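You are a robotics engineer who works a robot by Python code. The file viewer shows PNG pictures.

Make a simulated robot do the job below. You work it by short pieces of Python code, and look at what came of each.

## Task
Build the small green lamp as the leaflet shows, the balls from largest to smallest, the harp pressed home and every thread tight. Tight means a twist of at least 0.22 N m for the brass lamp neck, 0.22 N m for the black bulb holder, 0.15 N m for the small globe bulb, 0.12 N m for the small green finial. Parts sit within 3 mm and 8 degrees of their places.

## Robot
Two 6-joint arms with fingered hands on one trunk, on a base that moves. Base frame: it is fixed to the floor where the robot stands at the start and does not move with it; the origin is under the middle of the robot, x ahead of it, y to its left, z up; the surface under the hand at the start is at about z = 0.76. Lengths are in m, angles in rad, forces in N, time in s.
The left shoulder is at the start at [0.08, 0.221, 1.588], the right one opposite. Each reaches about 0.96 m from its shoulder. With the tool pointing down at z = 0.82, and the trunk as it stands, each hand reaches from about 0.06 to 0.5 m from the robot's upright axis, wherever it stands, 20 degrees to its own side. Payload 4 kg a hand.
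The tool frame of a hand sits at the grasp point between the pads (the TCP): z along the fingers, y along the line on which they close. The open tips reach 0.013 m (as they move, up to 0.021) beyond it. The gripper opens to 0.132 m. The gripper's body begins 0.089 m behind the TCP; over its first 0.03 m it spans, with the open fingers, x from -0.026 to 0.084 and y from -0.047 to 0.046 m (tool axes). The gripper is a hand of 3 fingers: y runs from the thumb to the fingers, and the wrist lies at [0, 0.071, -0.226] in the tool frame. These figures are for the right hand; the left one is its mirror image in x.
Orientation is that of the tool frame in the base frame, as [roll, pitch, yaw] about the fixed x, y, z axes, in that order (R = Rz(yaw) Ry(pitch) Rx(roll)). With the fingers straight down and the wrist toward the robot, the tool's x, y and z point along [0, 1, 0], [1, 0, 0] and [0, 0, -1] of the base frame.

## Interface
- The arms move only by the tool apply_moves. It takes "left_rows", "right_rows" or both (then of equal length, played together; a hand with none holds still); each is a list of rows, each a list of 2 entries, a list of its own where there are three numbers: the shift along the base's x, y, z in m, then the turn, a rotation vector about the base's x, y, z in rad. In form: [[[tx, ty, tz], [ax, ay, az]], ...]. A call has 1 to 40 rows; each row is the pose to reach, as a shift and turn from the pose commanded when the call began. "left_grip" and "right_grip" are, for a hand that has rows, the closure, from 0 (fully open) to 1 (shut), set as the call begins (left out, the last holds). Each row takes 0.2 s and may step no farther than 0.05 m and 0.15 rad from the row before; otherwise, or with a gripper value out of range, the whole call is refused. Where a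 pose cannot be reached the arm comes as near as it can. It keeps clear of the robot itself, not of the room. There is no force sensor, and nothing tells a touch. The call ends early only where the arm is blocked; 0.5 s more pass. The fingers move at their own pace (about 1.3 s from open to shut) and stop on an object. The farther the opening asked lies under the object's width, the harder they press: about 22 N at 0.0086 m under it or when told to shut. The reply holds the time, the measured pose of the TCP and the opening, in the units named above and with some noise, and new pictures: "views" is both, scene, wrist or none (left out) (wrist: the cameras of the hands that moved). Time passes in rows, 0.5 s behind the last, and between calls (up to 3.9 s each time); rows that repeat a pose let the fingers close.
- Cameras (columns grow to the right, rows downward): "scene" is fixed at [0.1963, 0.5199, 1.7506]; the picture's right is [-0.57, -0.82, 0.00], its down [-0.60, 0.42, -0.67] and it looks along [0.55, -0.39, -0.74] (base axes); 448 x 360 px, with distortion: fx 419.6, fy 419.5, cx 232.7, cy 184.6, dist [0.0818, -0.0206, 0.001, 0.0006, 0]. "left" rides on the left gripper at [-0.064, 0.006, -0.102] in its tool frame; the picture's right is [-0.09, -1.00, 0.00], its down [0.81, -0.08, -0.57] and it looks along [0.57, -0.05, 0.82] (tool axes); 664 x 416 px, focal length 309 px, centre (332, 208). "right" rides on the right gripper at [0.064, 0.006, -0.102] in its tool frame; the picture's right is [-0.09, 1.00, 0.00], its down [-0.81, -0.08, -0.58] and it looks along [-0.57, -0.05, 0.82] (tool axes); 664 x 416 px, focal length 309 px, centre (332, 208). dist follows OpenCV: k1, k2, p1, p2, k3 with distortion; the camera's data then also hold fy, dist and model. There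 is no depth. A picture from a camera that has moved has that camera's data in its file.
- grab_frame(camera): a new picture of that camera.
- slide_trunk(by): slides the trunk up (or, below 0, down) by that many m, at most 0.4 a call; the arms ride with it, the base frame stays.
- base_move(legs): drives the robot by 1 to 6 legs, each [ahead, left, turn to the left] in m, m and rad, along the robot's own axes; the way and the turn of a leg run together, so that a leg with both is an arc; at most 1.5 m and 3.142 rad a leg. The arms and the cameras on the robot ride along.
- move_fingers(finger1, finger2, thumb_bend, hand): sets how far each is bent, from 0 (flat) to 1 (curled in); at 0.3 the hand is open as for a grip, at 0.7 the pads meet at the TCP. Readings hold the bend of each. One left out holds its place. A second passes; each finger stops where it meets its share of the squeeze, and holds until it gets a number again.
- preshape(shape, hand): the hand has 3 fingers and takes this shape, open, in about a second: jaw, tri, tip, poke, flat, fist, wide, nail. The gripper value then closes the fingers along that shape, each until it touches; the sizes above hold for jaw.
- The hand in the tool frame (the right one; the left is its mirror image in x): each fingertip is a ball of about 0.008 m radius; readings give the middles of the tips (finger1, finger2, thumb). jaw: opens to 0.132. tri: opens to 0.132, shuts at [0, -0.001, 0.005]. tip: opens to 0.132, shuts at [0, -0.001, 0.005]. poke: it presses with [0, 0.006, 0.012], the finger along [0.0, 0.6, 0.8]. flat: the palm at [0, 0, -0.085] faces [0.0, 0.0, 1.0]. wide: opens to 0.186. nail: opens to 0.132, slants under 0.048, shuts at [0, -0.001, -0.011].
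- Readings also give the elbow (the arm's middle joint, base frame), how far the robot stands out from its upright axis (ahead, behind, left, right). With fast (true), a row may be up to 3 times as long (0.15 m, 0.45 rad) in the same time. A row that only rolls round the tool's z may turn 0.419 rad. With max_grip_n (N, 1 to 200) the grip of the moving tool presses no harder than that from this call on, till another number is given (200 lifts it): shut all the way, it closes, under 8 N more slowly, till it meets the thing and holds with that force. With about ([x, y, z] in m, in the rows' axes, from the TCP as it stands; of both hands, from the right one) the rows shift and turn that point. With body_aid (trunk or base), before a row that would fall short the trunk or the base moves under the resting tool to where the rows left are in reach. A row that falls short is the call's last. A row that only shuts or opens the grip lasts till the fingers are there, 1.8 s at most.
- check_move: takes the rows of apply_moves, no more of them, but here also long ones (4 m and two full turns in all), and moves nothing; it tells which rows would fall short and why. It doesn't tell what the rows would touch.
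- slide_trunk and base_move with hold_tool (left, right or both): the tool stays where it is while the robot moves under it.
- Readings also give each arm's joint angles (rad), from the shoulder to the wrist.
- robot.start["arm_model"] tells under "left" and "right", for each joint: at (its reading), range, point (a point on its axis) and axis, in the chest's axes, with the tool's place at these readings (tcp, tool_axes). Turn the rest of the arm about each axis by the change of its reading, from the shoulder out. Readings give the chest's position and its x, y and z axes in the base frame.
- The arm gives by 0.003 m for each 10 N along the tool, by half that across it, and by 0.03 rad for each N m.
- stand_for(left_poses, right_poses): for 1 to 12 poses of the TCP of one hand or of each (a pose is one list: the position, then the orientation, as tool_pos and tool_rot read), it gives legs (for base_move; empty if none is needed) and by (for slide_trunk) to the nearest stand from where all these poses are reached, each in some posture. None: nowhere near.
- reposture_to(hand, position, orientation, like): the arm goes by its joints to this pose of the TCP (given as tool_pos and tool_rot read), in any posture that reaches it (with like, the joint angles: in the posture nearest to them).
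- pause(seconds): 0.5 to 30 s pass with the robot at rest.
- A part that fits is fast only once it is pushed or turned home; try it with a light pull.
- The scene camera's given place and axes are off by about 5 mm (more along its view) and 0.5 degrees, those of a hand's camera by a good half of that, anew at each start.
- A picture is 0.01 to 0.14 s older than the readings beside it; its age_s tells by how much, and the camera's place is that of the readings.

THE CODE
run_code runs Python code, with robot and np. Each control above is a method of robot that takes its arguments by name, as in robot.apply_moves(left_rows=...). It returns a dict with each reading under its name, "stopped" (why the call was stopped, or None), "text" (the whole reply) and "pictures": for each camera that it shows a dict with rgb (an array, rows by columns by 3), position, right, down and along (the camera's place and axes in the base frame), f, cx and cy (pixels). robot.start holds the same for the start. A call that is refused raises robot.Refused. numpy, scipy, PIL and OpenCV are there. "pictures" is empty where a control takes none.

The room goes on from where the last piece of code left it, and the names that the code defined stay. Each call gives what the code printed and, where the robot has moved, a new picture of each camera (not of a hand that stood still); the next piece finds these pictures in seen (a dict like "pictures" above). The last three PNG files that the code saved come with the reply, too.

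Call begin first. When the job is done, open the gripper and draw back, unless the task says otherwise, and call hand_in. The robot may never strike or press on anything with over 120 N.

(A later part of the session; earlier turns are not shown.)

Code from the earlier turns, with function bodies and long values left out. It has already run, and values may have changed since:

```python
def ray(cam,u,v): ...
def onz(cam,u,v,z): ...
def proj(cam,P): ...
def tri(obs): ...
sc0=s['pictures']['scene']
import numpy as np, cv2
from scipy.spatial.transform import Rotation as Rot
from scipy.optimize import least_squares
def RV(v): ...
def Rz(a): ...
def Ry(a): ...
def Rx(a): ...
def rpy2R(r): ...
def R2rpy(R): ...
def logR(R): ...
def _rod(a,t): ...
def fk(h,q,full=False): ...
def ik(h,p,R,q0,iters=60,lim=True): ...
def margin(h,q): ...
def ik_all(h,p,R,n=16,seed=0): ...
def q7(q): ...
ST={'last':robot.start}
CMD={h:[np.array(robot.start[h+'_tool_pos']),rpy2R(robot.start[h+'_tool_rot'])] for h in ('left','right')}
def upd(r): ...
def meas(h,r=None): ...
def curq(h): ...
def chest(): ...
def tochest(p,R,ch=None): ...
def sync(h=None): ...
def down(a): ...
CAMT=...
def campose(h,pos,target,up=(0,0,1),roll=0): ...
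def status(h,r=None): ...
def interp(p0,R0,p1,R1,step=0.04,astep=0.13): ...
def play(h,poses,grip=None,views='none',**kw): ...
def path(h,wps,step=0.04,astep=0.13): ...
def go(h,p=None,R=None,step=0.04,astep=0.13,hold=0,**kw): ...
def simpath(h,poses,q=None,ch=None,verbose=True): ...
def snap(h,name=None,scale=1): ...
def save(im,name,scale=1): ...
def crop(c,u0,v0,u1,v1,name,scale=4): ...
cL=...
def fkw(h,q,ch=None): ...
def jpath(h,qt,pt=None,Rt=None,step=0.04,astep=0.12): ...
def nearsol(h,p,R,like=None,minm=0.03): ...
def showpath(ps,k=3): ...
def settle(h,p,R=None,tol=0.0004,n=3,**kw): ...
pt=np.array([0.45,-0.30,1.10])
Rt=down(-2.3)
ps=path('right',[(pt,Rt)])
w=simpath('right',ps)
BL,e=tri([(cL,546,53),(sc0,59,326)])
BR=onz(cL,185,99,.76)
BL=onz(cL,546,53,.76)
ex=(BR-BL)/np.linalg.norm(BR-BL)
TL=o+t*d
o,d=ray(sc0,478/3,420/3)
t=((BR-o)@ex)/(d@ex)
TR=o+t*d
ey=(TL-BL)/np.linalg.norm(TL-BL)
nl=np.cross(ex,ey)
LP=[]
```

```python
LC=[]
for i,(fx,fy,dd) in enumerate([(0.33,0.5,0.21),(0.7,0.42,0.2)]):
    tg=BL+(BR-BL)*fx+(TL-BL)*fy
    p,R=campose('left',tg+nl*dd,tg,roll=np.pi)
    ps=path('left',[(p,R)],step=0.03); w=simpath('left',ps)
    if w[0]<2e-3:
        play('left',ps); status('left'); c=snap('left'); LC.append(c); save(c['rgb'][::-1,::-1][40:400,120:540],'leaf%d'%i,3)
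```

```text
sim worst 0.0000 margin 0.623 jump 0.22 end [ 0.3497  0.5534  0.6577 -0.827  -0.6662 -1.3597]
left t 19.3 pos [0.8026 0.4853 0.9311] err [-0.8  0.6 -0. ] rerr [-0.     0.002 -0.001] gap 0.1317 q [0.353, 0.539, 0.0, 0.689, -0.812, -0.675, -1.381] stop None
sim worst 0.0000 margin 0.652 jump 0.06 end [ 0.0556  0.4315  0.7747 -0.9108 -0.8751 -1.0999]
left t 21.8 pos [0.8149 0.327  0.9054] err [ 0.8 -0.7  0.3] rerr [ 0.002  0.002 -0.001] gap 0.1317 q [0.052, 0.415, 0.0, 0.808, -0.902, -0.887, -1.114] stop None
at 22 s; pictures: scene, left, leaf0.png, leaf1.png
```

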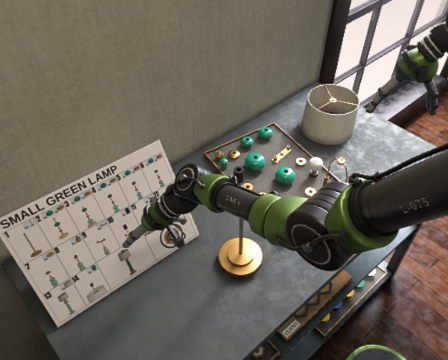

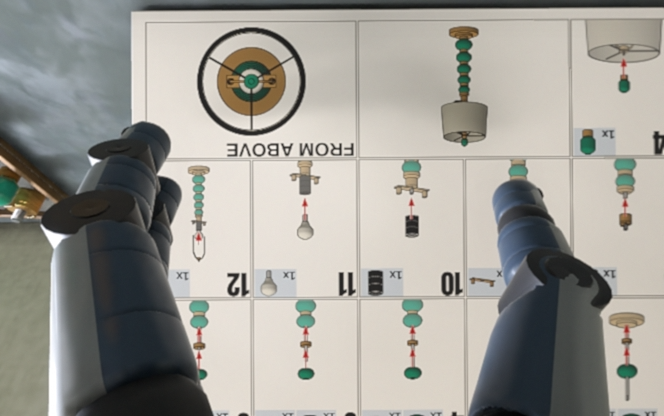

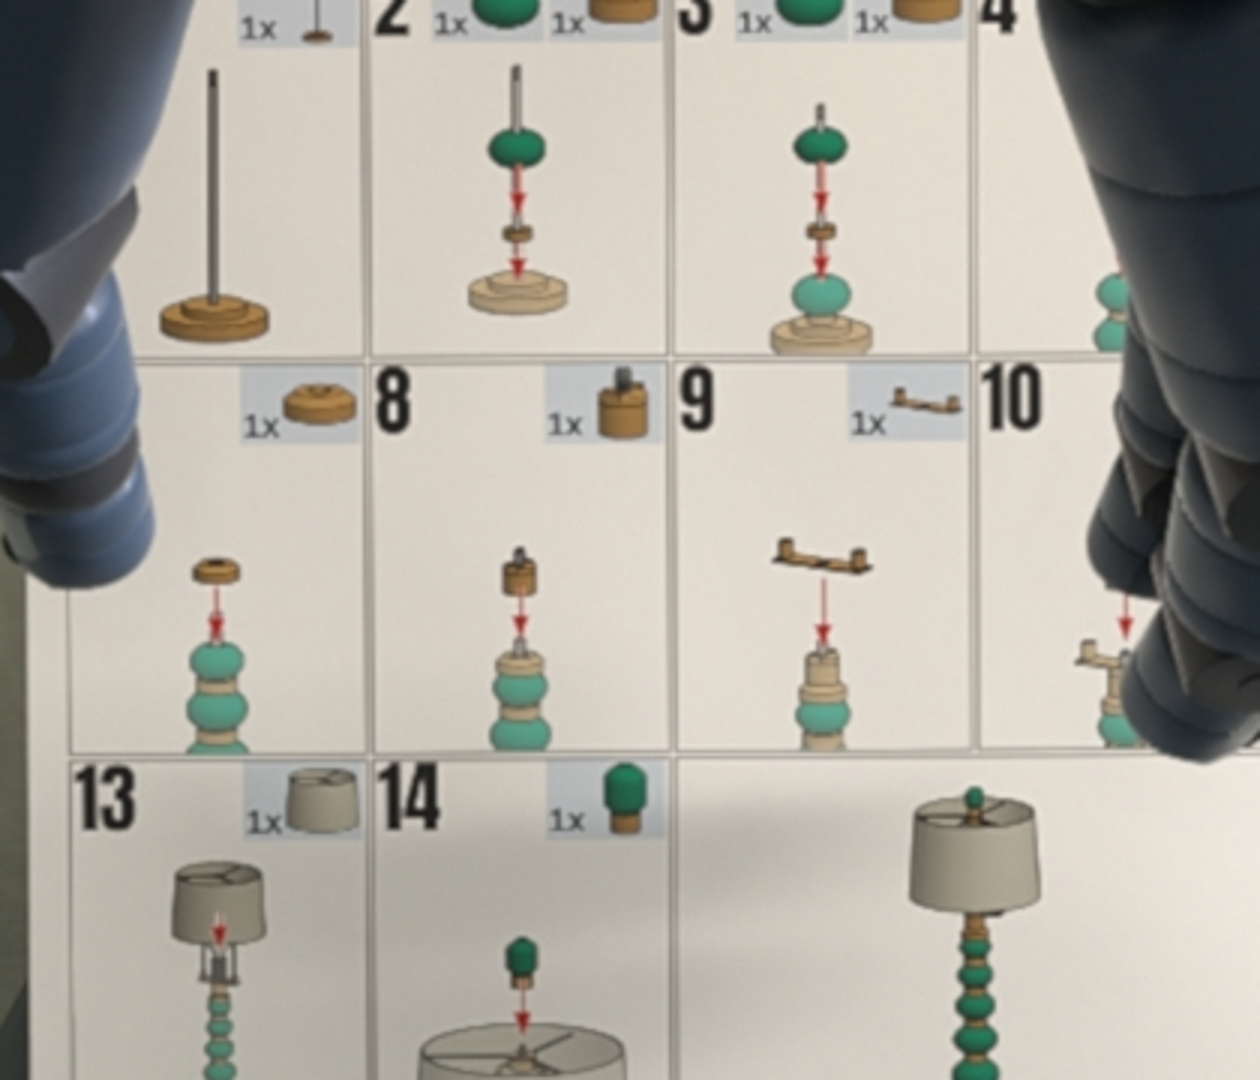

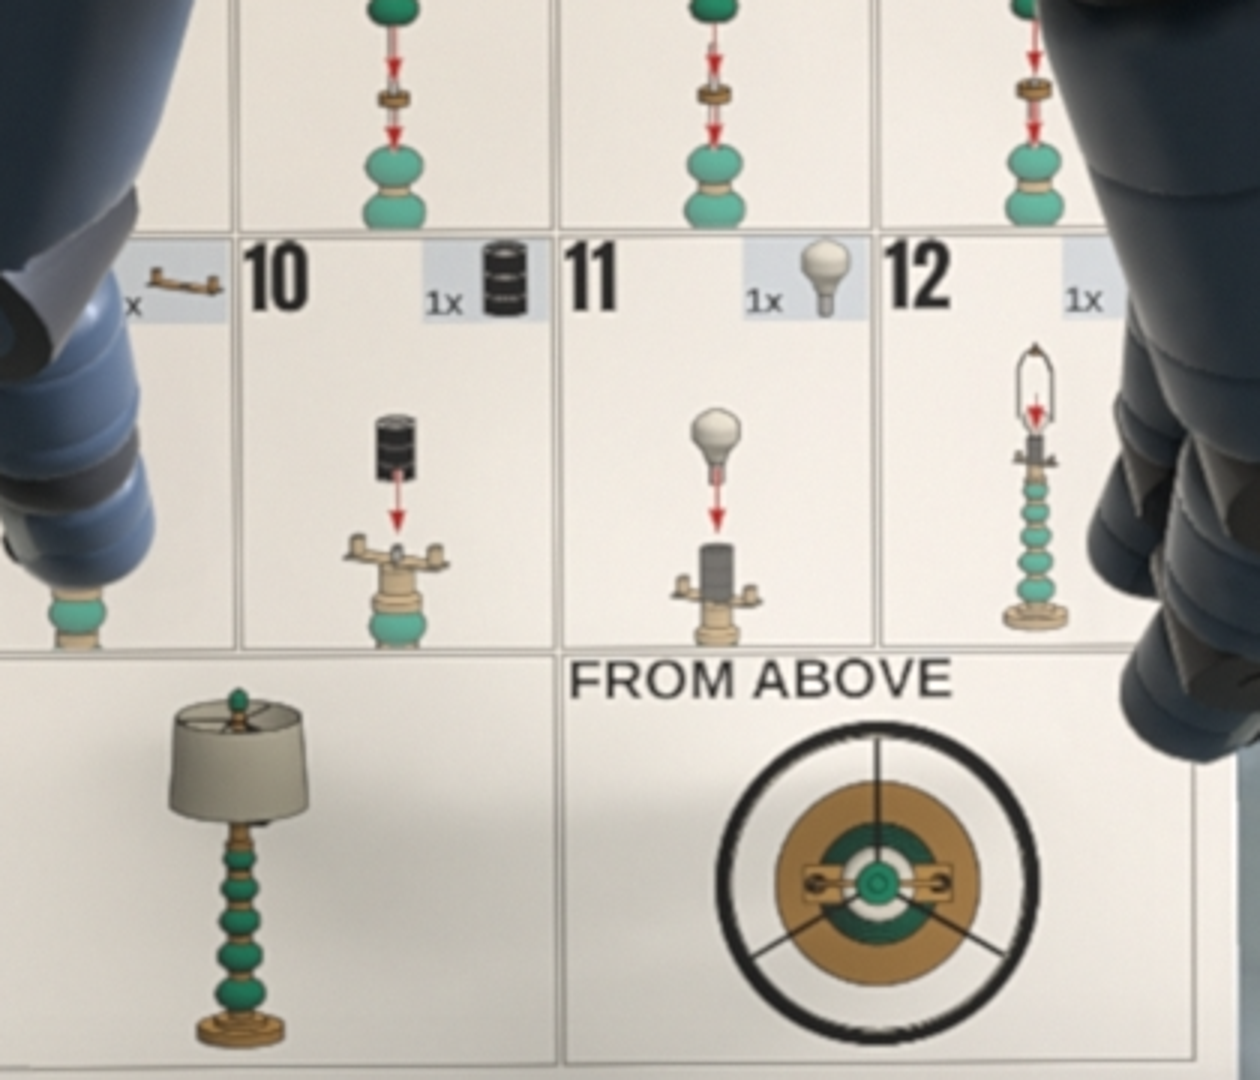

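```python
ps=path('left',[((0.70,0.40,1.0),None),((0.62,0.45,1.08),None)]); w=simpath('left',ps)
if w[0]<2e-3: play('left',ps); status('left')
r=upd(robot.slide_trunk(by=-0.12,hold_tool='both')); sync(); status('left'); status('right'); print(r['chest position'],r['left_elbow'],r['right_elbow'])
r=upd(robot.preshape(shape='wide',hand='right'))
for cp,tg in [((0.78,-0.2,1.12),(0.80,-0.15,0.77)),((0.85,-0.2,1.12),(0.98,-0.13,0.77))]:
    for ang in np.arange(0,6.28,0.785):
        p,R=campose('right',np.array(cp),tg,up=(np.cos(ang),np.sin(ang),0))
        q=nearsol('right',p,R)
        print(cp,round(ang,2),p,np.round(R[:,2],2),q)
```

```text
sim worst 0.0000 margin 0.650 jump 0.20 end [ 0.4952 -0.0319  1.9157 -0.4119 -1.1477 -2.0067]
left t 24.1 pos [0.6201 0.4509 1.0787] err [ 0.1  0.9 -1.3] rerr [-0.001  0.001 -0.003] gap 0.1317 q [0.497, -0.038, 0.0, 1.925, -0.408, -1.148, -2.012] stop None
left t 26.5 pos [0.6216 0.4503 1.0806] err [0. 0. 0.] rerr [0. 0. 0.] gap 0.1317 q [0.497, 0.087, 0.0, 2.164, -0.374, -1.484, -2.152] stop None
right t 26.5 pos [ 0.6616 -0.3095  1.0995] err [0. 0. 0.] rerr [0. 0. 0.] gap 0.132 q [0.386, 0.133, 0.0, 2.272, 0.728, -2.011, 2.365] stop None
[0.1816, -0.0683, 1.4676] [0.2902, 0.2001, 1.0969] [0.3684, -0.2994, 1.1016]
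(0.78, -0.2, 1.12) 0.0 [ 0.7929 -0.1828  1.0014] [ 0.62  0.11 -0.78] [ 0.1223  0.0022  1.9052  0.8369 -1.3419  1.3216]
(0.78, -0.2, 1.12) 0.78 [ 0.7909 -0.1786  1.0018] [ 0.45  0.52 -0.73] [ 0.2595  0.2311  1.6088  1.0318 -1.9684  0.6646]
(0.78, -0.2, 1.12) 1.57 [ 0.7865 -0.177   1.0018] [ 0.04  0.68 -0.73] None
(0.78, -0.2, 1.12) 2.36 [ 0.7823 -0.1789  1.0013] [-0.36  0.52 -0.77] None
(0.78, -0.2, 1.12) 3.14 [ 0.7808 -0.1832  1.0006] [-0.53  0.12 -0.84] None
(0.78, -0.2, 1.12) 3.92 [ 0.7827 -0.1874  1.0001] [-0.36 -0.28 -0.89] [-0.241   0.5301  1.2785 -0.7477 -1.7766 -2.4364]
(0.78, -0.2, 1.12) 4.71 [ 0.7871 -0.189   1.0001] [ 0.05 -0.45 -0.89] [-0.2933  0.2451  1.6887  2.5453  1.3401  0.1231]
(0.78, -0.2, 1.12) 5.5 [ 0.7913 -0.1871  1.0007] [ 0.45 -0.29 -0.84] [-0.1563  0.0094  1.9383  0.0507 -1.0057  2.3697]
(0.85, -0.2, 1.12) 0.0 [ 0.8969 -0.178   1.0111] [ 0.82  0.11 -0.56] [ 0.1116  0.1366  1.6233  1.0007 -1.0168  0.9947]
(0.85, -0.2, 1.12) 0.78 [ 0.8948 -0.1735  1.0113] [ 0.64  0.55 -0.54] [ 0.2476  0.3922  1.3208  1.012  -1.7303  0.3068]
(0.85, -0.2, 1.12) 1.57 [ 0.8906 -0.1719  1.01  ] [ 0.24  0.72 -0.65] None
(0.85, -0.2, 1.12) 2.36 [ 0.887  -0.1735  1.0083] [-0.11  0.57 -0.81] [ 0.0854  0.9784  0.4996  0.0073 -1.9556 -1.0867]
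(0.85, -0.2, 1.12) 3.14 [ 0.8855 -0.1776  1.007 ] [-0.26  0.19 -0.95] [-0.0683  0.9394  0.6202 -0.4727 -1.797  -1.6317]
(0.85, -0.2, 1.12) 3.92 [ 0.8876 -0.1821  1.0068] [-0.08 -0.24 -0.97] [-0.2105  0.6527  1.099   2.3538  1.4878  0.9134]
(0.85, -0.2, 1.12) 4.71 [ 0.8918 -0.1838  1.0081] [ 0.32 -0.41 -0.85] [-0.2476  0.348   1.4783  2.4062  0.9782  0.3269]
(0.85, -0.2, 1.12) 5.5 [ 0.8954 -0.1821  1.0098] [ 0.67 -0.27 -0.69] [-0.1278  0.138   1.6651  0.0327 -0.5677  2.3555]
at 27 s; pictures: scene, right, left
```

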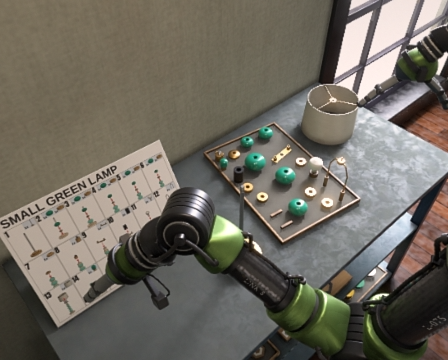

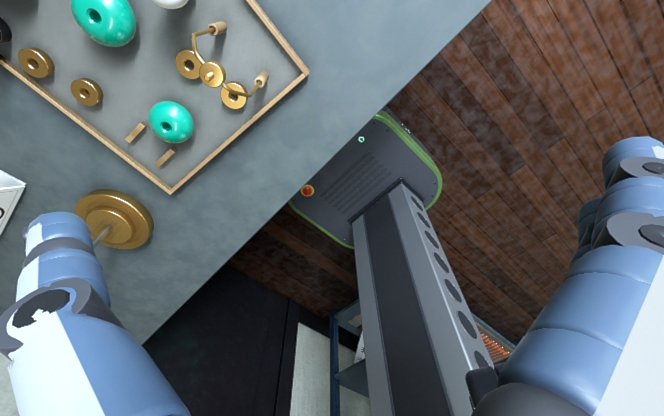

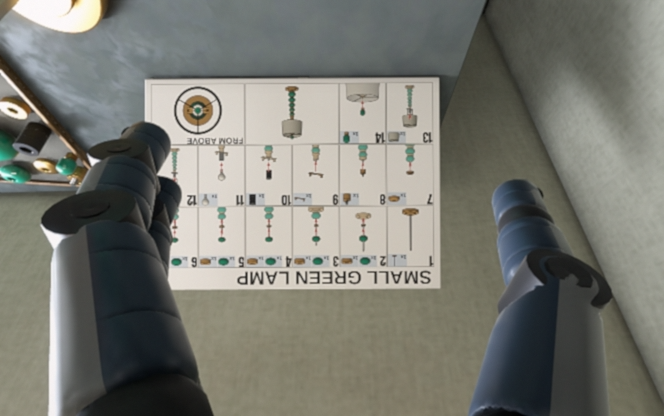

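```python
lib3=r'''
NT=np.array([0.992,0.129,0]); LT=np.array([-0.129,0.992,0])
CYL={'rod':[0.696,0.143,0.008,1.06],'lbase':[0.696,0.143,0.056,0.79],'shade':[0.965,-0.44,0.095,0.89],'harp':[0.72,-0.24,0.045,0.9],'tray':[0.88,-0.14,0.0,0.76]}
def spheres(h,q,ch=None,gap=0.132,fingers=True):
    c,C=ch or chest(); p,R,P,A=fk(h,q,True); P=P@C.T+c; p=C@p+c; R=C@R
    S=[]
    for t in np.linspace(0.3,1,5): S.append((P[1]+(P[2]-P[1])*t,0.075,'upper'))
    for t in np.linspace(0.15,1,7): S.append((P[2]+(P[4]-P[2])*t,0.07-0.015*t,'fore'))
    for v,r in [((0,0.03,-0.178),0.048),((0,0.0,-0.135),0.042),((0,0.02,-0.11),0.028),((0,-0.02,-0.11),0.028)]: S.append((p+R@np.array(v),r,'hand'))
    sx=1 if h=='right' else -1
    S.append((p+R@np.array([sx*0.066,0.006,-0.108]),0.024,'cam'))
    if fingers:
        g=gap/2+0.008
        for x in (-0.012,0.012):
            for v,r in [((x,g,0.004),0.009),((x,(g+0.045)/2+0.006,-0.035),0.014),((x,0.035,-0.07),0.016)]: S.append((p+R@np.array(v),r,'fing'))
        for v,r in [((0,-g,0.004),0.009),((0,-(g+0.045)/2-0.006,-0.035),0.014),((0,-0.035,-0.07),0.016)]: S.append((p+R@np.array(v),r,'thumb'))
    return S
LEAF=(BL.copy(),ex.copy(),ey.copy(),np.linalg.norm(BR-BL),0.32)
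def clear1(S,skip=()):
    best=(9,None,None)
    for p,r,nm in S:
        ds=[]
        if 'table' not in skip:
            dn=0.51-p@NT; dz=p[2]-0.76
            ds.append((np.hypot(max(dn,0),max(dz,0)) if (dn>0 or dz>0) else dz,'table'))
        ds.append((1.14-p@NT,'wall'))
        b,e1,e2,L1,L2=LEAF; v=p-b; cp=b+e1*np.clip(v@e1,0,L1)+e2*np.clip(v@e2,0,L2); ds.append((np.linalg.norm(p-cp),'leaf'))
        for k,cy in CYL.items():
            if k in skip or cy[2]==0: continue
            x,y,rr,zt=cy[:4]; zb=cy[4] if len(cy)>4 else 0
            dr=np.hypot(p[0]-x,p[1]-y)-rr; dz=max(p[2]-zt,zb-p[2])
            ds.append((np.hypot(max(dr,0),max(dz,0)) if (dr>0 or dz>0) else max(dr,dz),k))
        d,k=min(ds)
        if d-r<best[0]: best=(d-r,nm,k)
    return best
def other(h): return 'left' if h=='right' else 'right'
def armgap(S1,S2):
    P1=np.array([s[0] for s in S1]);P2=np.array([s[0] for s in S2]);r1=np.array([s[1] for s in S1]);r2=np.array([s[1] for s in S2])
    D=np.linalg.norm(P1[:,None]-P2[None],axis=2)-r1[:,None]-r2[None]; i,j=np.unravel_index(D.argmin(),D.shape)
    return (D[i,j],S1[i][2],'other-'+S2[j][2])
def check(h,ps,skip=(),gap=None,verbose=True):
    w=simpath(h,ps,verbose=False); gap=ST['last'][h+'_finger_gap'] if gap is None else gap
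    S2=spheres(other(h),curq(other(h)),gap=ST['last'][other(h)+'_finger_gap'])
    best=(9,);ba=(9,)
    for i,q in enumerate(w[3]):
        S=spheres(h,q,gap=gap); c=clear1(S,skip)+(i,); a=armgap(S,S2)+(i,)
        if c[0]<best[0]: best=c
        if a[0]<ba[0]: ba=a
    if verbose: print('chk %s n=%d ikerr %.4f margin %.2f jump %.2f clear %.3f'%(h,len(ps),w[0],w[1],w[2],best[0]),best[1:],'arms %.3f'%ba[0],ba[1:],'qend',np.round(w[3][-1],2))
    return w[0],w[1],w[2],best[0],ba[0]
class Unsafe(Exception): pass
def safe(h,ps,minclear=0.015,skip=(),gap=None,maxjump=0.6,minarm=0.015,**kw):
    e,m,j,c,a=check(h,ps,skip,gap)
    if e>3e-3 or j>maxjump or c<minclear or a<minarm: raise Unsafe('not played')
    r=play(h,ps,**kw)
    if r['stopped']: raise Unsafe(r['stopped'])
    return r
def jgo(h,p,R,like=None,**kw):
    qt=nearsol(h,p,R,like)
    if qt is None: raise Unsafe('no ik')
    return safe(h,jpath(h,qt,p,R),**kw)
def shot(h,name=None,scale=1):
    c=snap(h,name,scale); c=dict(c); c['tool']=meas(h); c['hand']=h; return c
'''
exec(lib3)
V=[]
def view(h,cp,tg,ang,name,like=None,scale=2):
    p,R=campose(h,np.array(cp),tg,up=(np.cos(ang),np.sin(ang),0))
    jgo(h,p,R,like); upd(robot.pause(seconds=0.5)); status(h); c=shot(h,name,scale); V.append(c); return c
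view('right',(0.74,-0.16,1.10),(0.76,-0.13,0.77),0.1,'v0')
view('right',(0.90,-0.16,1.08),(0.97,-0.13,0.77),0.1,'v1');
```

```text
chk right n=10 ikerr 0.0000 margin 0.08 jump 0.11 clear 0.058 ('fing', 'harp', 9) arms 0.302 ('upper', 'other-upper', 9) qend [ 0.03 -0.09  1.95  0.8  -1.32  1.26]
right t 30.7 pos [ 0.7524 -0.1485  0.9822] err [-0.9 -0.2  1.5] rerr [-0.005  0.001 -0.002] gap 0.1848 q [0.031, -0.099, 0.0, 1.974, 0.794, -1.326, 1.267] stop None
chk right n=5 ikerr 0.0000 margin 0.73 jump 0.15 clear 0.061 ('fing', 'harp', 0) arms 0.302 ('upper', 'other-upper', 0) qend [ 0.06  0.31  1.34  0.91 -1.09  0.95]
right t 32.7 pos [ 0.9299 -0.1484  0.966 ] err [-2.4 -0.4  1.5] rerr [-0.001 -0.002  0.003] gap 0.1848 q [0.059, 0.293, 0.0, 1.379, 0.902, -1.098, 0.963] stop None
at 33 s; pictures: scene, right, v0.png, v1.png
```

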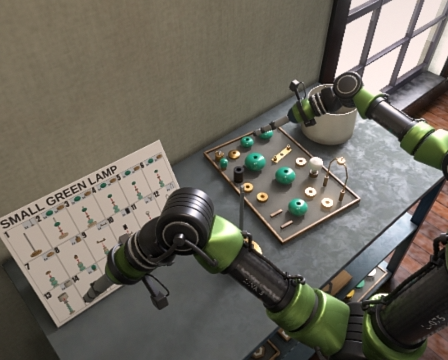

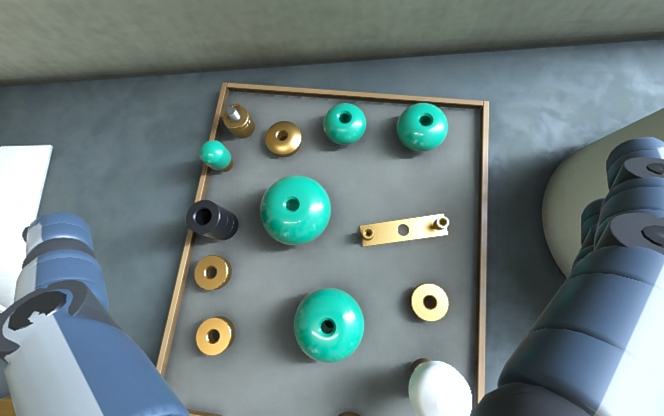

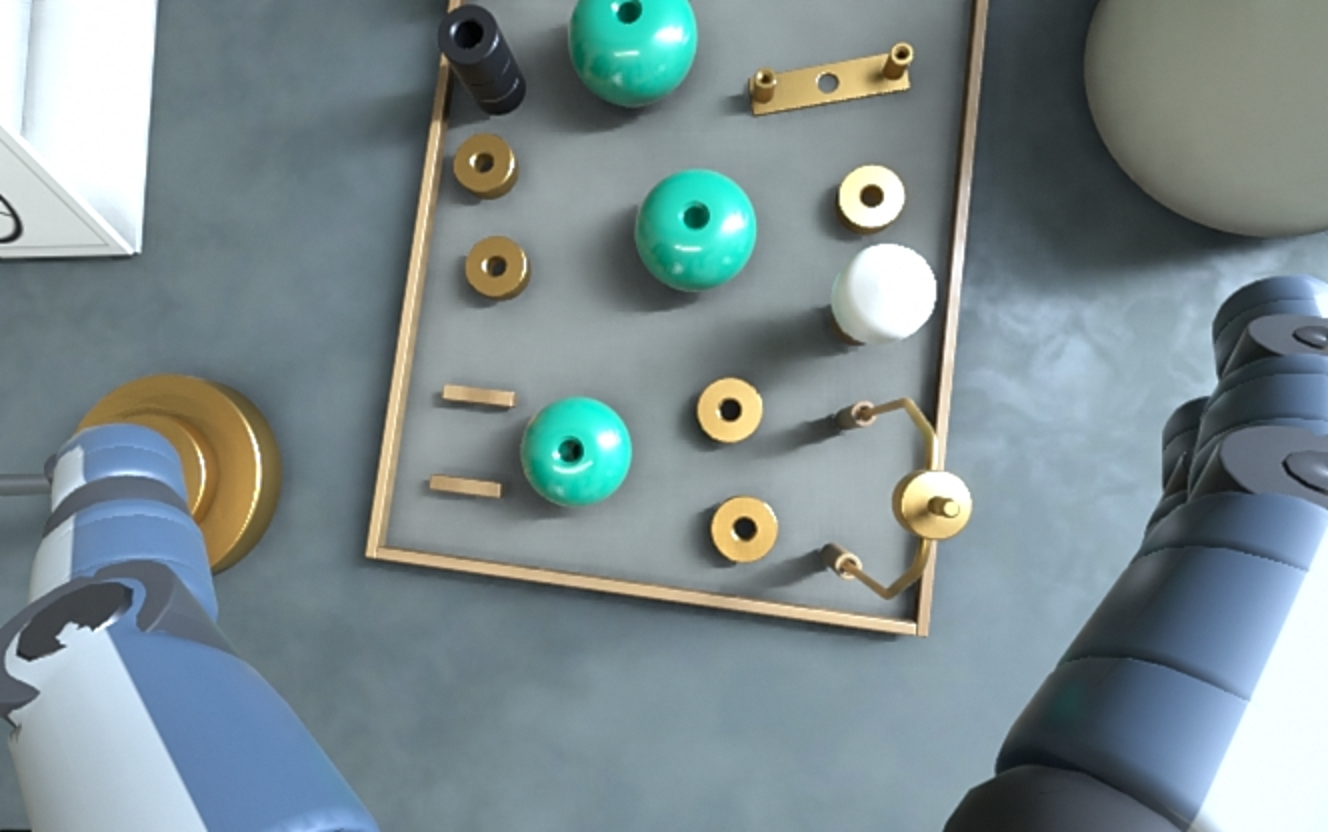

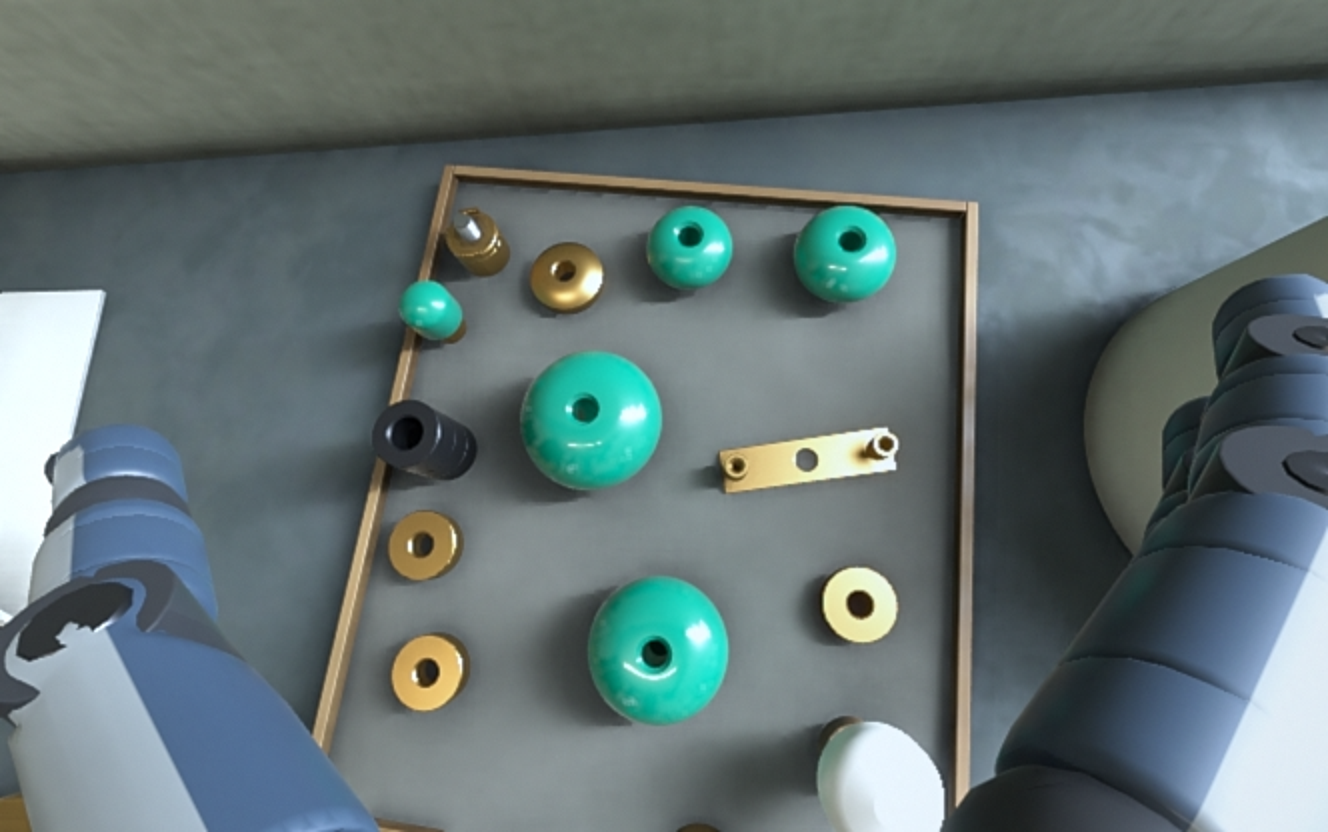

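```python
view('right',(0.88,-0.08,1.10),(0.90,-0.13,0.77),-0.9,'v2')
for cp,tg,ang in [((0.84,-0.14,1.10),(0.88,-0.13,0.77),-1.6),((0.80,-0.14,1.10),(0.88,-0.13,0.77),-2.4),((0.70,-0.1,1.08),(0.9,-0.13,0.77),3.14),((0.92,-0.22,1.08),(0.92,-0.1,0.77),0.9)]:
    p,R=campose('right',np.array(cp),tg,up=(np.cos(ang),np.sin(ang),0))
    print(cp,ang,[(np.round(q,2).tolist(),round(margin('right',q),2)) for q in ik_all('right',*tochest(p,R))])
```

```text
chk right n=12 ikerr 0.0000 margin 0.29 jump 0.15 clear 0.088 ('fing', 'harp', 8) arms 0.269 ('upper', 'other-upper', 11) qend [-0.38  0.41  1.31 -0.49 -0.95  2.71]
right t 36.8 pos [ 0.8896 -0.1021  0.9846] err [-1.5  0.4  2.5] rerr [ 0.     0.005 -0.001] gap 0.1848 q [-0.382, 0.401, 0.0, 1.335, -0.483, -0.963, 2.704] stop None
(0.84, -0.14, 1.1) -1.6 [([-0.37, 0.46, 1.27, 2.34, 1.22, 0.33], np.float64(0.52)), ([-0.37, 0.46, 1.27, -0.8, -1.22, -2.82], np.float64(0.19))]
(0.8, -0.14, 1.1) -2.4 [([-0.34, 0.64, 1.01, 2.24, 1.67, 0.99], np.float64(0.34)), ([-0.34, 0.64, 1.01, -0.9, -1.67, -2.16], np.float64(0.34))]
(0.7, -0.1, 1.08) 3.14 []
(0.92, -0.22, 1.08) 0.9 []
at 37 s; pictures: scene, right, v2.png
```

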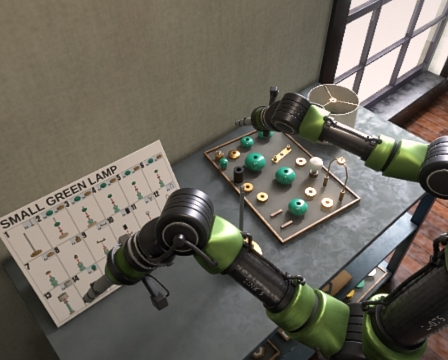

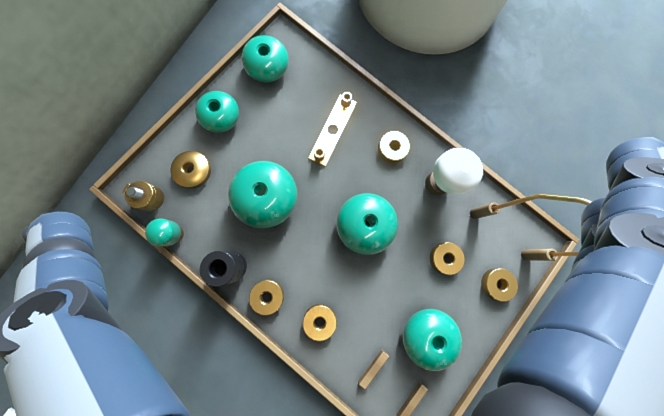

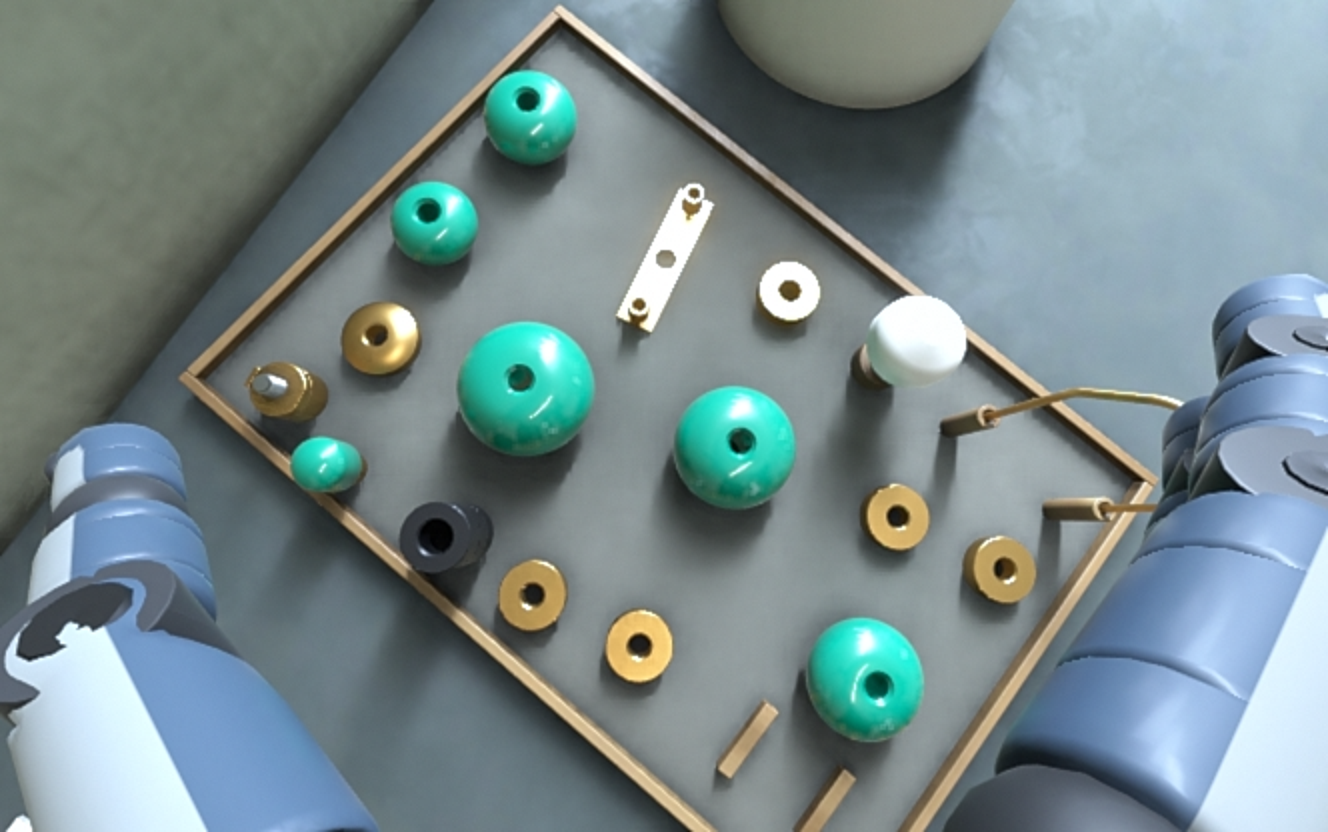

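```python
safe('right',path('right',[((0.86,-0.15,1.10),None)]))
view('right',(0.80,-0.14,1.10),(0.88,-0.13,0.77),-2.4,'v3',like=[-0.34, 0.64, 1.01, -0.9, -1.67, -2.16]);
```

```text
chk right n=4 ikerr 0.0000 margin 0.36 jump 0.11 clear 0.117 ('fing', 'harp', 0) arms 0.273 ('upper', 'other-upper', 0) qend [-0.32  0.35  1.76 -0.37 -1.28  2.48]
chk right n=44 ikerr 0.0000 margin 0.34 jump 0.11 clear 0.127 ('fing', 'harp', 43) arms 0.272 ('upper', 'other-upper', 43) qend [-0.34  0.64  1.01 -0.9  -1.67 -2.16]
right t 48.7 pos [ 0.8231 -0.1417  0.9832] err [-1.1 -0.9  1.3] rerr [ 0.003  0.    -0.001] gap 0.1848 q [-0.34, 0.623, 0.0, 1.047, -0.897, -1.677, -2.169] stop None
at 49 s; pictures: scene, right, v3.png
```

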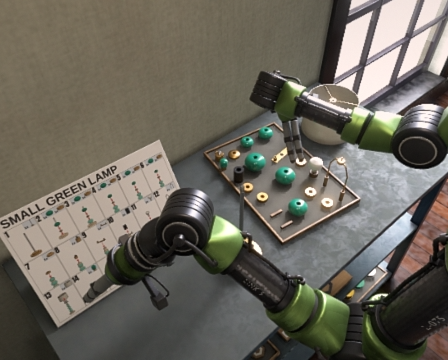

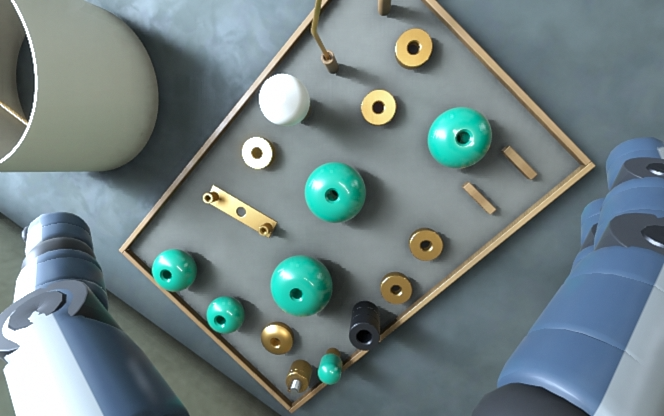

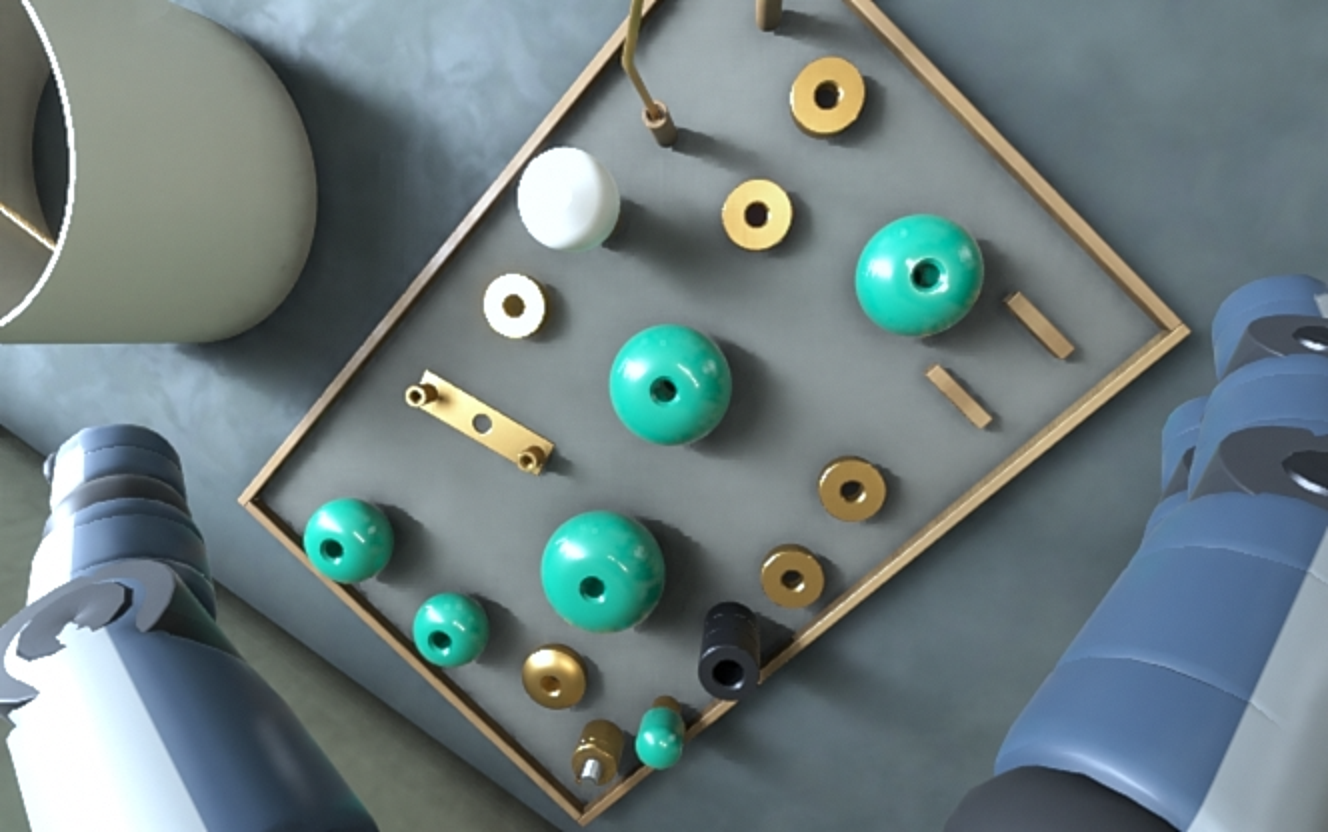

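```python
F=[dict(W1=(484,163),W2=(496,267),W3=(871,196),W4=(730,410),W5=(744,529),B2=(696,215),B3=(571,450),sad=(828,82),hol=(466,34),tNL=(366,555),tNR=(928,634),cupL=(765,78),cupR=(902,53)),
dict(W1=(422,545),W2=(426,672),W3=(860,604),B1=(586,409),B2=(656,653),B4=(853,238),B5=(690,235),cap=(563,270),sad=(806,460),cupL=(736,466),cupR=(884,444),hol=(405,433),neck=(462,220),tFL=(445,166),tFR=(978,203)),
dict(W1=(532,595),W2=(639,646),W3=(790,291),W4=(897,516),W5=(1003,569),B1=(520,377),B2=(742,441),B3=(878,685),B4=(527,99),B5=(429,210),cap=(376,334),sad=(666,259),cupL=(639,305),cupR=(694,193),hol=(435,537),neck=(261,385),tFL=(180,378),tFR=(559,6),tNR=(1157,481)),
dict(W1=(793,579),W2=(853,490),W3=(513,305),W4=(757,214),W5=(827,94),B1=(592,588),B2=(662,390),B3=(927,274),B4=(331,549),B5=(440,641),cap=(551,685),sad=(482,423),cupL=(530,460),cupR=(416,395),hol=(728,673),neck=(589,779),tFL=(583,826),tFR=(239,501),tNL=(1190,331))]
def h2(uv,s=2): return (np.array(uv,float)+.5)/s-.5
HE={'left':np.zeros(6),'right':np.zeros(6)}
def fix(c,he=None):
    he=HE[c['hand']] if he is None else he
    Rc=np.array([c['right'],c['down'],c['along']]).T; U,_,Vt=np.linalg.svd(Rc); Rc=U@Vt
    d=dict(c); d['position']=np.array(c['position'])+Rc@he[:3]; Rn=Rc@RV(he[3:6])
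    d['right'],d['down'],d['along']=Rn.T; 
    if len(he)>6: d['f']=c['f']*(1+he[6])
    return d
names=sorted(set(k for f in F for k in f))
P0={k:tri([(V[i],*h2(F[i][k])) for i in range(4) if k in F[i]])[0] for k in names}
def res(x):
    he=x[:6]; out=[he[:3]/0.003*0.4,he[3:]/0.006*0.4]
    for i in range(4):
        c=fix(V[i],he)
        for k in F[i]:
            j=names.index(k); out.append(proj(c,x[6+3*j:9+3*j])-h2(F[i][k]))
    return np.concatenate(out)
x0=np.r_[np.zeros(6),np.concatenate([P0[k] for k in names])]
print('rms0',np.sqrt(np.mean(res(x0)[6:]**2)))
sol=least_squares(res,x0,x_scale=0.001); print('rms',np.sqrt(np.mean(sol.fun[6:]**2)),sol.x[:6])
print(np.sqrt(np.diag(np.linalg.inv(sol.jac.T@sol.jac)))[:9]*0.4)
PT={k:sol.x[6+3*j:9+3*j] for j,k in enumerate(names)}
for k in names: print(k,PT[k],P0[k])
for c in V: 
    p,R=c['tool']; print(R.T@(c['position']-p),(R.T@np.array([c['right'],c['down'],c['along']]).T).ravel())
```

```text
rms0 1.386467440541012
rms 0.37281897182577195 [ 0.0004 -0.0002  0.0007  0.0031  0.0047 -0.0063]
[0.0005 0.0004 0.0005 0.0012 0.0013 0.0008 0.0005 0.0003 0.0013]
B1 [ 0.962  -0.0976  0.8075] [ 0.9611 -0.0973  0.8127]
B2 [ 0.86   -0.1414  0.8034] [ 0.8599 -0.1402  0.8036]
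B3 [ 0.7382 -0.0911  0.7994] [ 0.7379 -0.0888  0.7951]
B4 [ 1.0628 -0.2167  0.7954] [ 1.0602 -0.2154  0.7998]
B5 [ 1.0595 -0.1356  0.795 ] [ 1.0568 -0.1353  0.8006]
W1 [ 0.893  -0.0174  0.7738] [ 0.8936 -0.0162  0.7749]
W2 [ 0.8346 -0.0314  0.7734] [ 0.8352 -0.0298  0.7741]
W3 [ 0.8882 -0.2311  0.7751] [ 0.8878 -0.2301  0.7746]
W4 [ 0.7679 -0.1679  0.7737] [ 0.7675 -0.1669  0.7683]
W5 [ 0.7068 -0.1813  0.774 ] [ 0.7052 -0.1802  0.768 ]
cap [ 1.0424 -0.069   0.7805] [ 1.0401 -0.0697  0.7871]
cupL [ 0.9462 -0.1689  0.7805] [ 0.9462 -0.1682  0.7801]
cupR [ 0.9635 -0.2389  0.7812] [ 0.9633 -0.2387  0.7802]
hol [ 0.9423 -0.0168  0.8109] [ 0.9429 -0.0161  0.8122]
neck [ 1.0597 -0.0162  0.7957] [ 1.0568 -0.0183  0.8031]
sad [ 0.9547 -0.204   0.7672] [ 0.9546 -0.2034  0.7667]
tFL [1.1051 0.0112 0.7756] [1.101  0.0082 0.7843]
tFR [ 1.1009 -0.2849  0.7734] [ 1.0974 -0.2828  0.778 ]
tNL [0.6705 0.0199 0.7756] [0.6669 0.0301 0.7602]
tNR [ 0.6648 -0.2765  0.7734] [ 0.6606 -0.2767  0.7661]
[ 0.0636  0.0072 -0.101 ] [-0.0937 -0.8151 -0.5717  0.9956 -0.0761 -0.0546  0.001  -0.5742  0.8187]
[ 0.0631  0.0058 -0.0992] [-0.0956 -0.8133 -0.5739  0.9955 -0.0773 -0.0562  0.0013 -0.5767  0.817 ]
[ 0.065   0.0053 -0.0999] [-0.0919 -0.814  -0.5737  0.9957 -0.0746 -0.0535  0.0009 -0.5761  0.8174]
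[ 0.0638  0.0055 -0.1015] [-0.0909 -0.8153 -0.5718  0.9959 -0.0744 -0.0522  0.     -0.5743  0.8187]
at 49 s; pictures: none, as the robot has not moved
```

```python
def viatool(c):
    p,R=c['tool']; h=c['hand']; d=dict(c); d['position']=p+R@CAMT[h][0]; d['right'],d['down'],d['along']=(R@CAMT[h][1]).T; return d
Vs=V; V=[viatool(c) for c in Vs]
sol2=least_squares(res,x0,x_scale=0.001); print('rms via tool',np.sqrt(np.mean(sol2.fun[6:]**2)),sol2.x[:6])
V=Vs
for i in range(3):
    r=upd(robot.pause(seconds=0.5)); g=robot.grab_frame(camera='right'); print(r['right_tool_pos'],r['right_tool_rot'],g['pictures']['right']['position'],g['pictures']['right']['along'],list(g.keys()))
r=go('right',CMD['right'][0]+[0,0,0.0005],views='wrist'); print(r['right_tool_pos'],r['right_tool_rot'],r['pictures']['right']['position'])
r=go('right',CMD['right'][0]+[0,0,0.0005],views='wrist'); print(r['right_tool_pos'],r['right_tool_rot'],r['pictures']['right']['position'])
r=go('right',CMD['right'][0]+[0,0,0.01],views='wrist'); print(r['right_tool_pos'],r['right_tool_rot'],r['pictures']['right']['position'])
r=go('right',CMD['right'][0]+[0,0,0.01],views='wrist'); print(r['right_tool_pos'],r['right_tool_rot'],r['pictures']['right']['position'])
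r=go('right',CMD['right'][0]+[0,0,0.01],views='wrist'); print(r['right_tool_pos'],r['right_tool_rot'],r['pictures']['right']['position'])
r=go('right',CMD['right'][0]+[0,0,-0.031],views='wrist'); print(r['right_tool_pos'],r['right_tool_rot'],r['pictures']['right']['position'])
```

```text
rms via tool 0.3309767822878728 [ 0.001  -0.0005  0.0006  0.0041  0.0008  0.0014]
[0.8231, -0.1417, 0.9833] [-3.03, -0.424, -2.363] [ 0.7993 -0.1416  1.1008] [ 0.2353  0.031  -0.9714] ['stopped', 'text', 'taken', 'pictures']
[0.8231, -0.1417, 0.9832] [-3.03, -0.424, -2.363] [ 0.7992 -0.1416  1.1008] [ 0.2352  0.031  -0.9714] ['stopped', 'text', 'taken', 'pictures']
[0.8231, -0.1417, 0.9832] [-3.03, -0.424, -2.363] [ 0.7992 -0.1416  1.1008] [ 0.2352  0.0309 -0.9714] ['stopped', 'text', 'taken', 'pictures']
[0.8244, -0.1403, 0.9844] [-3.03, -0.424, -2.363] [ 0.7982 -0.1406  1.1014]
[0.8244, -0.1403, 0.9846] [-3.03, -0.424, -2.363] [ 0.7982 -0.1406  1.1016]
[0.8233, -0.1407, 0.9943] [-3.03, -0.424, -2.363] [ 0.799  -0.1416  1.1114]
[0.8246, -0.1411, 1.0043] [-3.03, -0.424, -2.363] [ 0.7983 -0.1426  1.1208]
[0.8242, -0.1417, 1.0139] [-3.03, -0.424, -2.363] [ 0.7985 -0.1426  1.1315]
[0.8246, -0.1425, 0.985] [-3.031, -0.428, -2.362] [ 0.799  -0.1427  1.1019]
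at 54 s; pictures: scene
```

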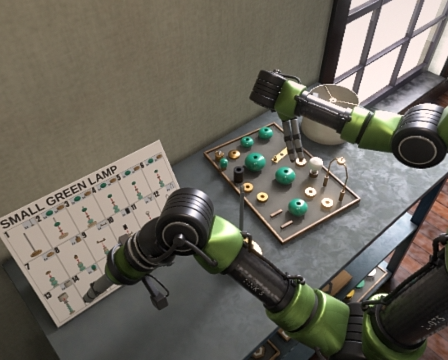

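```python
from scipy import ndimage as ndi
lib4=r'''
MS={'left':[],'right':[]}
def camR(c):
    Rc=np.array([c['right'],c['down'],c['along']]).T; U,_,Vt=np.linalg.svd(Rc); return U@Vt
def addmount(c):
    p,R=c['tool']; MS[c['hand']].append((R.T@(np.array(c['position'])-p),R.T@camR(c)))
def mount(h):
    return np.mean([m[0] for m in MS[h]],0),Rot.from_matrix([m[1] for m in MS[h]]).mean().as_matrix()
def avgcam(c):
    p,R=c['tool']; t,M=mount(c['hand']); d=dict(c)
    d['position']=(np.array(c['position'])+p+R@t)/2
    R1=camR(c);R2=R@M; Rn=RV(logR(R2@R1.T)/2)@R1
    d['right'],d['down'],d['along']=Rn.T
    d['tool']=(d['position']-Rn@M.T@t,Rn@M.T)
    return d
def cal(c): return fix(avgcam(c))
def shot(h,name=None,scale=1):
    c=snap(h,name,scale); c=dict(c); c['tool']=meas(h); c['hand']=h; c['cmd']=(CMD[h][0].copy(),CMD[h][1].copy()); addmount(c); return c
def rays(c,uv):
    uv=np.atleast_2d(uv); d=np.outer((uv[:,0]-c['cx'])/c['f'],c['right'])+np.outer((uv[:,1]-c['cy'])/c['f'],c['down'])+np.array(c['along'])
    return d/np.linalg.norm(d,axis=1)[:,None]
def samp(img,uv):
    return ndi.map_coordinates(img,[uv[...,1],uv[...,0]],order=1,mode='nearest')
def greenness(c):
    im=c['rgb'].astype(float); return (im[...,1]-im[...,0])/(im[...,1]+im[...,0]+30)
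def radial_edge(img,ctr,r0,r1,n=72,level=None):
    out=[]
    for a in np.linspace(0,2*np.pi,n,endpoint=False):
        rr=np.arange(r0,r1,0.2); uv=np.array(ctr)+np.outer(rr,[np.cos(a),np.sin(a)])
        if uv[:,0].min()<1 or uv[:,1].min()<1 or uv[:,0].max()>img.shape[1]-2 or uv[:,1].max()>img.shape[0]-2: continue
        v=ndi.gaussian_filter1d(samp(img,uv),3); g=-np.gradient(v); i=g.argmax()
        if 2<i<len(rr)-3: out.append(uv[i])
    return np.array(out)
def ell_res(c,uv,ctr,a,b):
    S=np.array([1/a,1/a,1/b]); d=rays(c,uv)*S; d/=np.linalg.norm(d,axis=1)[:,None]; o=(np.array(ctr)-c['position'])*S
    return (np.linalg.norm(np.cross(d,o),axis=1)-1)*a
'''
exec(lib4)
for c in V: addmount(c)
Vs=V; V=[avgcam(c) for c in Vs]
sol=least_squares(res,x0,x_scale=0.001); print('rms avg',np.sqrt(np.mean(sol.fun[6:]**2)),sol.x[:6])
V=Vs; HE['right']=sol.x[:6].copy(); PT={k:sol.x[6+3*j:9+3*j] for j,k in enumerate(names)}
for k in names: print(k,PT[k])
BALL={}
for k,a0 in [('B1',.034),('B2',.031),('B3',.028),('B4',.025),('B5',.022)]:
    ctr=PT[k].copy(); ctr[2]=(ctr[2]+0.763)/2; obs=[]
    for c in V:
        cc=cal(c); uv=proj(cc,ctr); rp=a0*cc['f']/((ctr-cc['position'])@cc['along'])
        if not(20<uv[0]<640 and 30<uv[1]<390): continue
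        obs.append((cc,radial_edge(greenness(c),uv,rp*0.7,rp*1.35)))
    f=lambda x:np.concatenate([ell_res(cc,uv,x[:3],x[3],x[4]) for cc,uv in obs])*1000
    so=least_squares(f,np.r_[ctr,a0,a0*.8],loss='soft_l1',f_scale=0.3,x_scale=0.001); BALL[k]=so.x
    print(k,len(obs),so.x,np.median(np.abs(so.fun)))
```

```text
rms avg 0.28010739431975723 [ 0.0007  0.      0.      0.0038  0.0039 -0.0027]
B1 [ 0.9622 -0.0978  0.8072]
B2 [ 0.8597 -0.1414  0.8039]
B3 [ 0.7382 -0.0905  0.8002]
B4 [ 1.0635 -0.218   0.7944]
B5 [ 1.0602 -0.1364  0.7944]
W1 [ 0.8931 -0.0174  0.7745]
W2 [ 0.8347 -0.0313  0.7742]
W3 [ 0.8877 -0.2313  0.7754]
W4 [ 0.7676 -0.1673  0.7745]
W5 [ 0.7065 -0.1805  0.7746]
cap [ 1.043  -0.0694  0.7802]
cupL [ 0.9459 -0.1692  0.7808]
cupR [ 0.9631 -0.2395  0.7813]
hol [ 0.9425 -0.017   0.8116]
neck [ 1.0604 -0.0165  0.7957]
sad [ 0.9544 -0.2045  0.7674]
tFL [1.106  0.0107 0.7758]
tFR [ 1.1018 -0.2869  0.772 ]
tNL [0.6707 0.0213 0.7747]
tNR [ 0.6641 -0.2756  0.7737]
B1 3 [ 0.962  -0.0973  0.7868  0.0331  0.0256] 0.3030117292702946
B2 4 [ 0.8593 -0.1409  0.7854  0.0304  0.0194] 0.3218398882328069
B3 3 [ 0.7386 -0.0904  0.7831  0.0271  0.0226] 0.26874019377896646
B4 3 [ 1.0626 -0.2169  0.7804  0.0246  0.021 ] 0.44648453343330374
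B5 3 [ 1.0614 -0.1361  0.7801  0.0216  0.0169] 0.4126080327656442
at 54 s; pictures: none, as the robot has not moved
```

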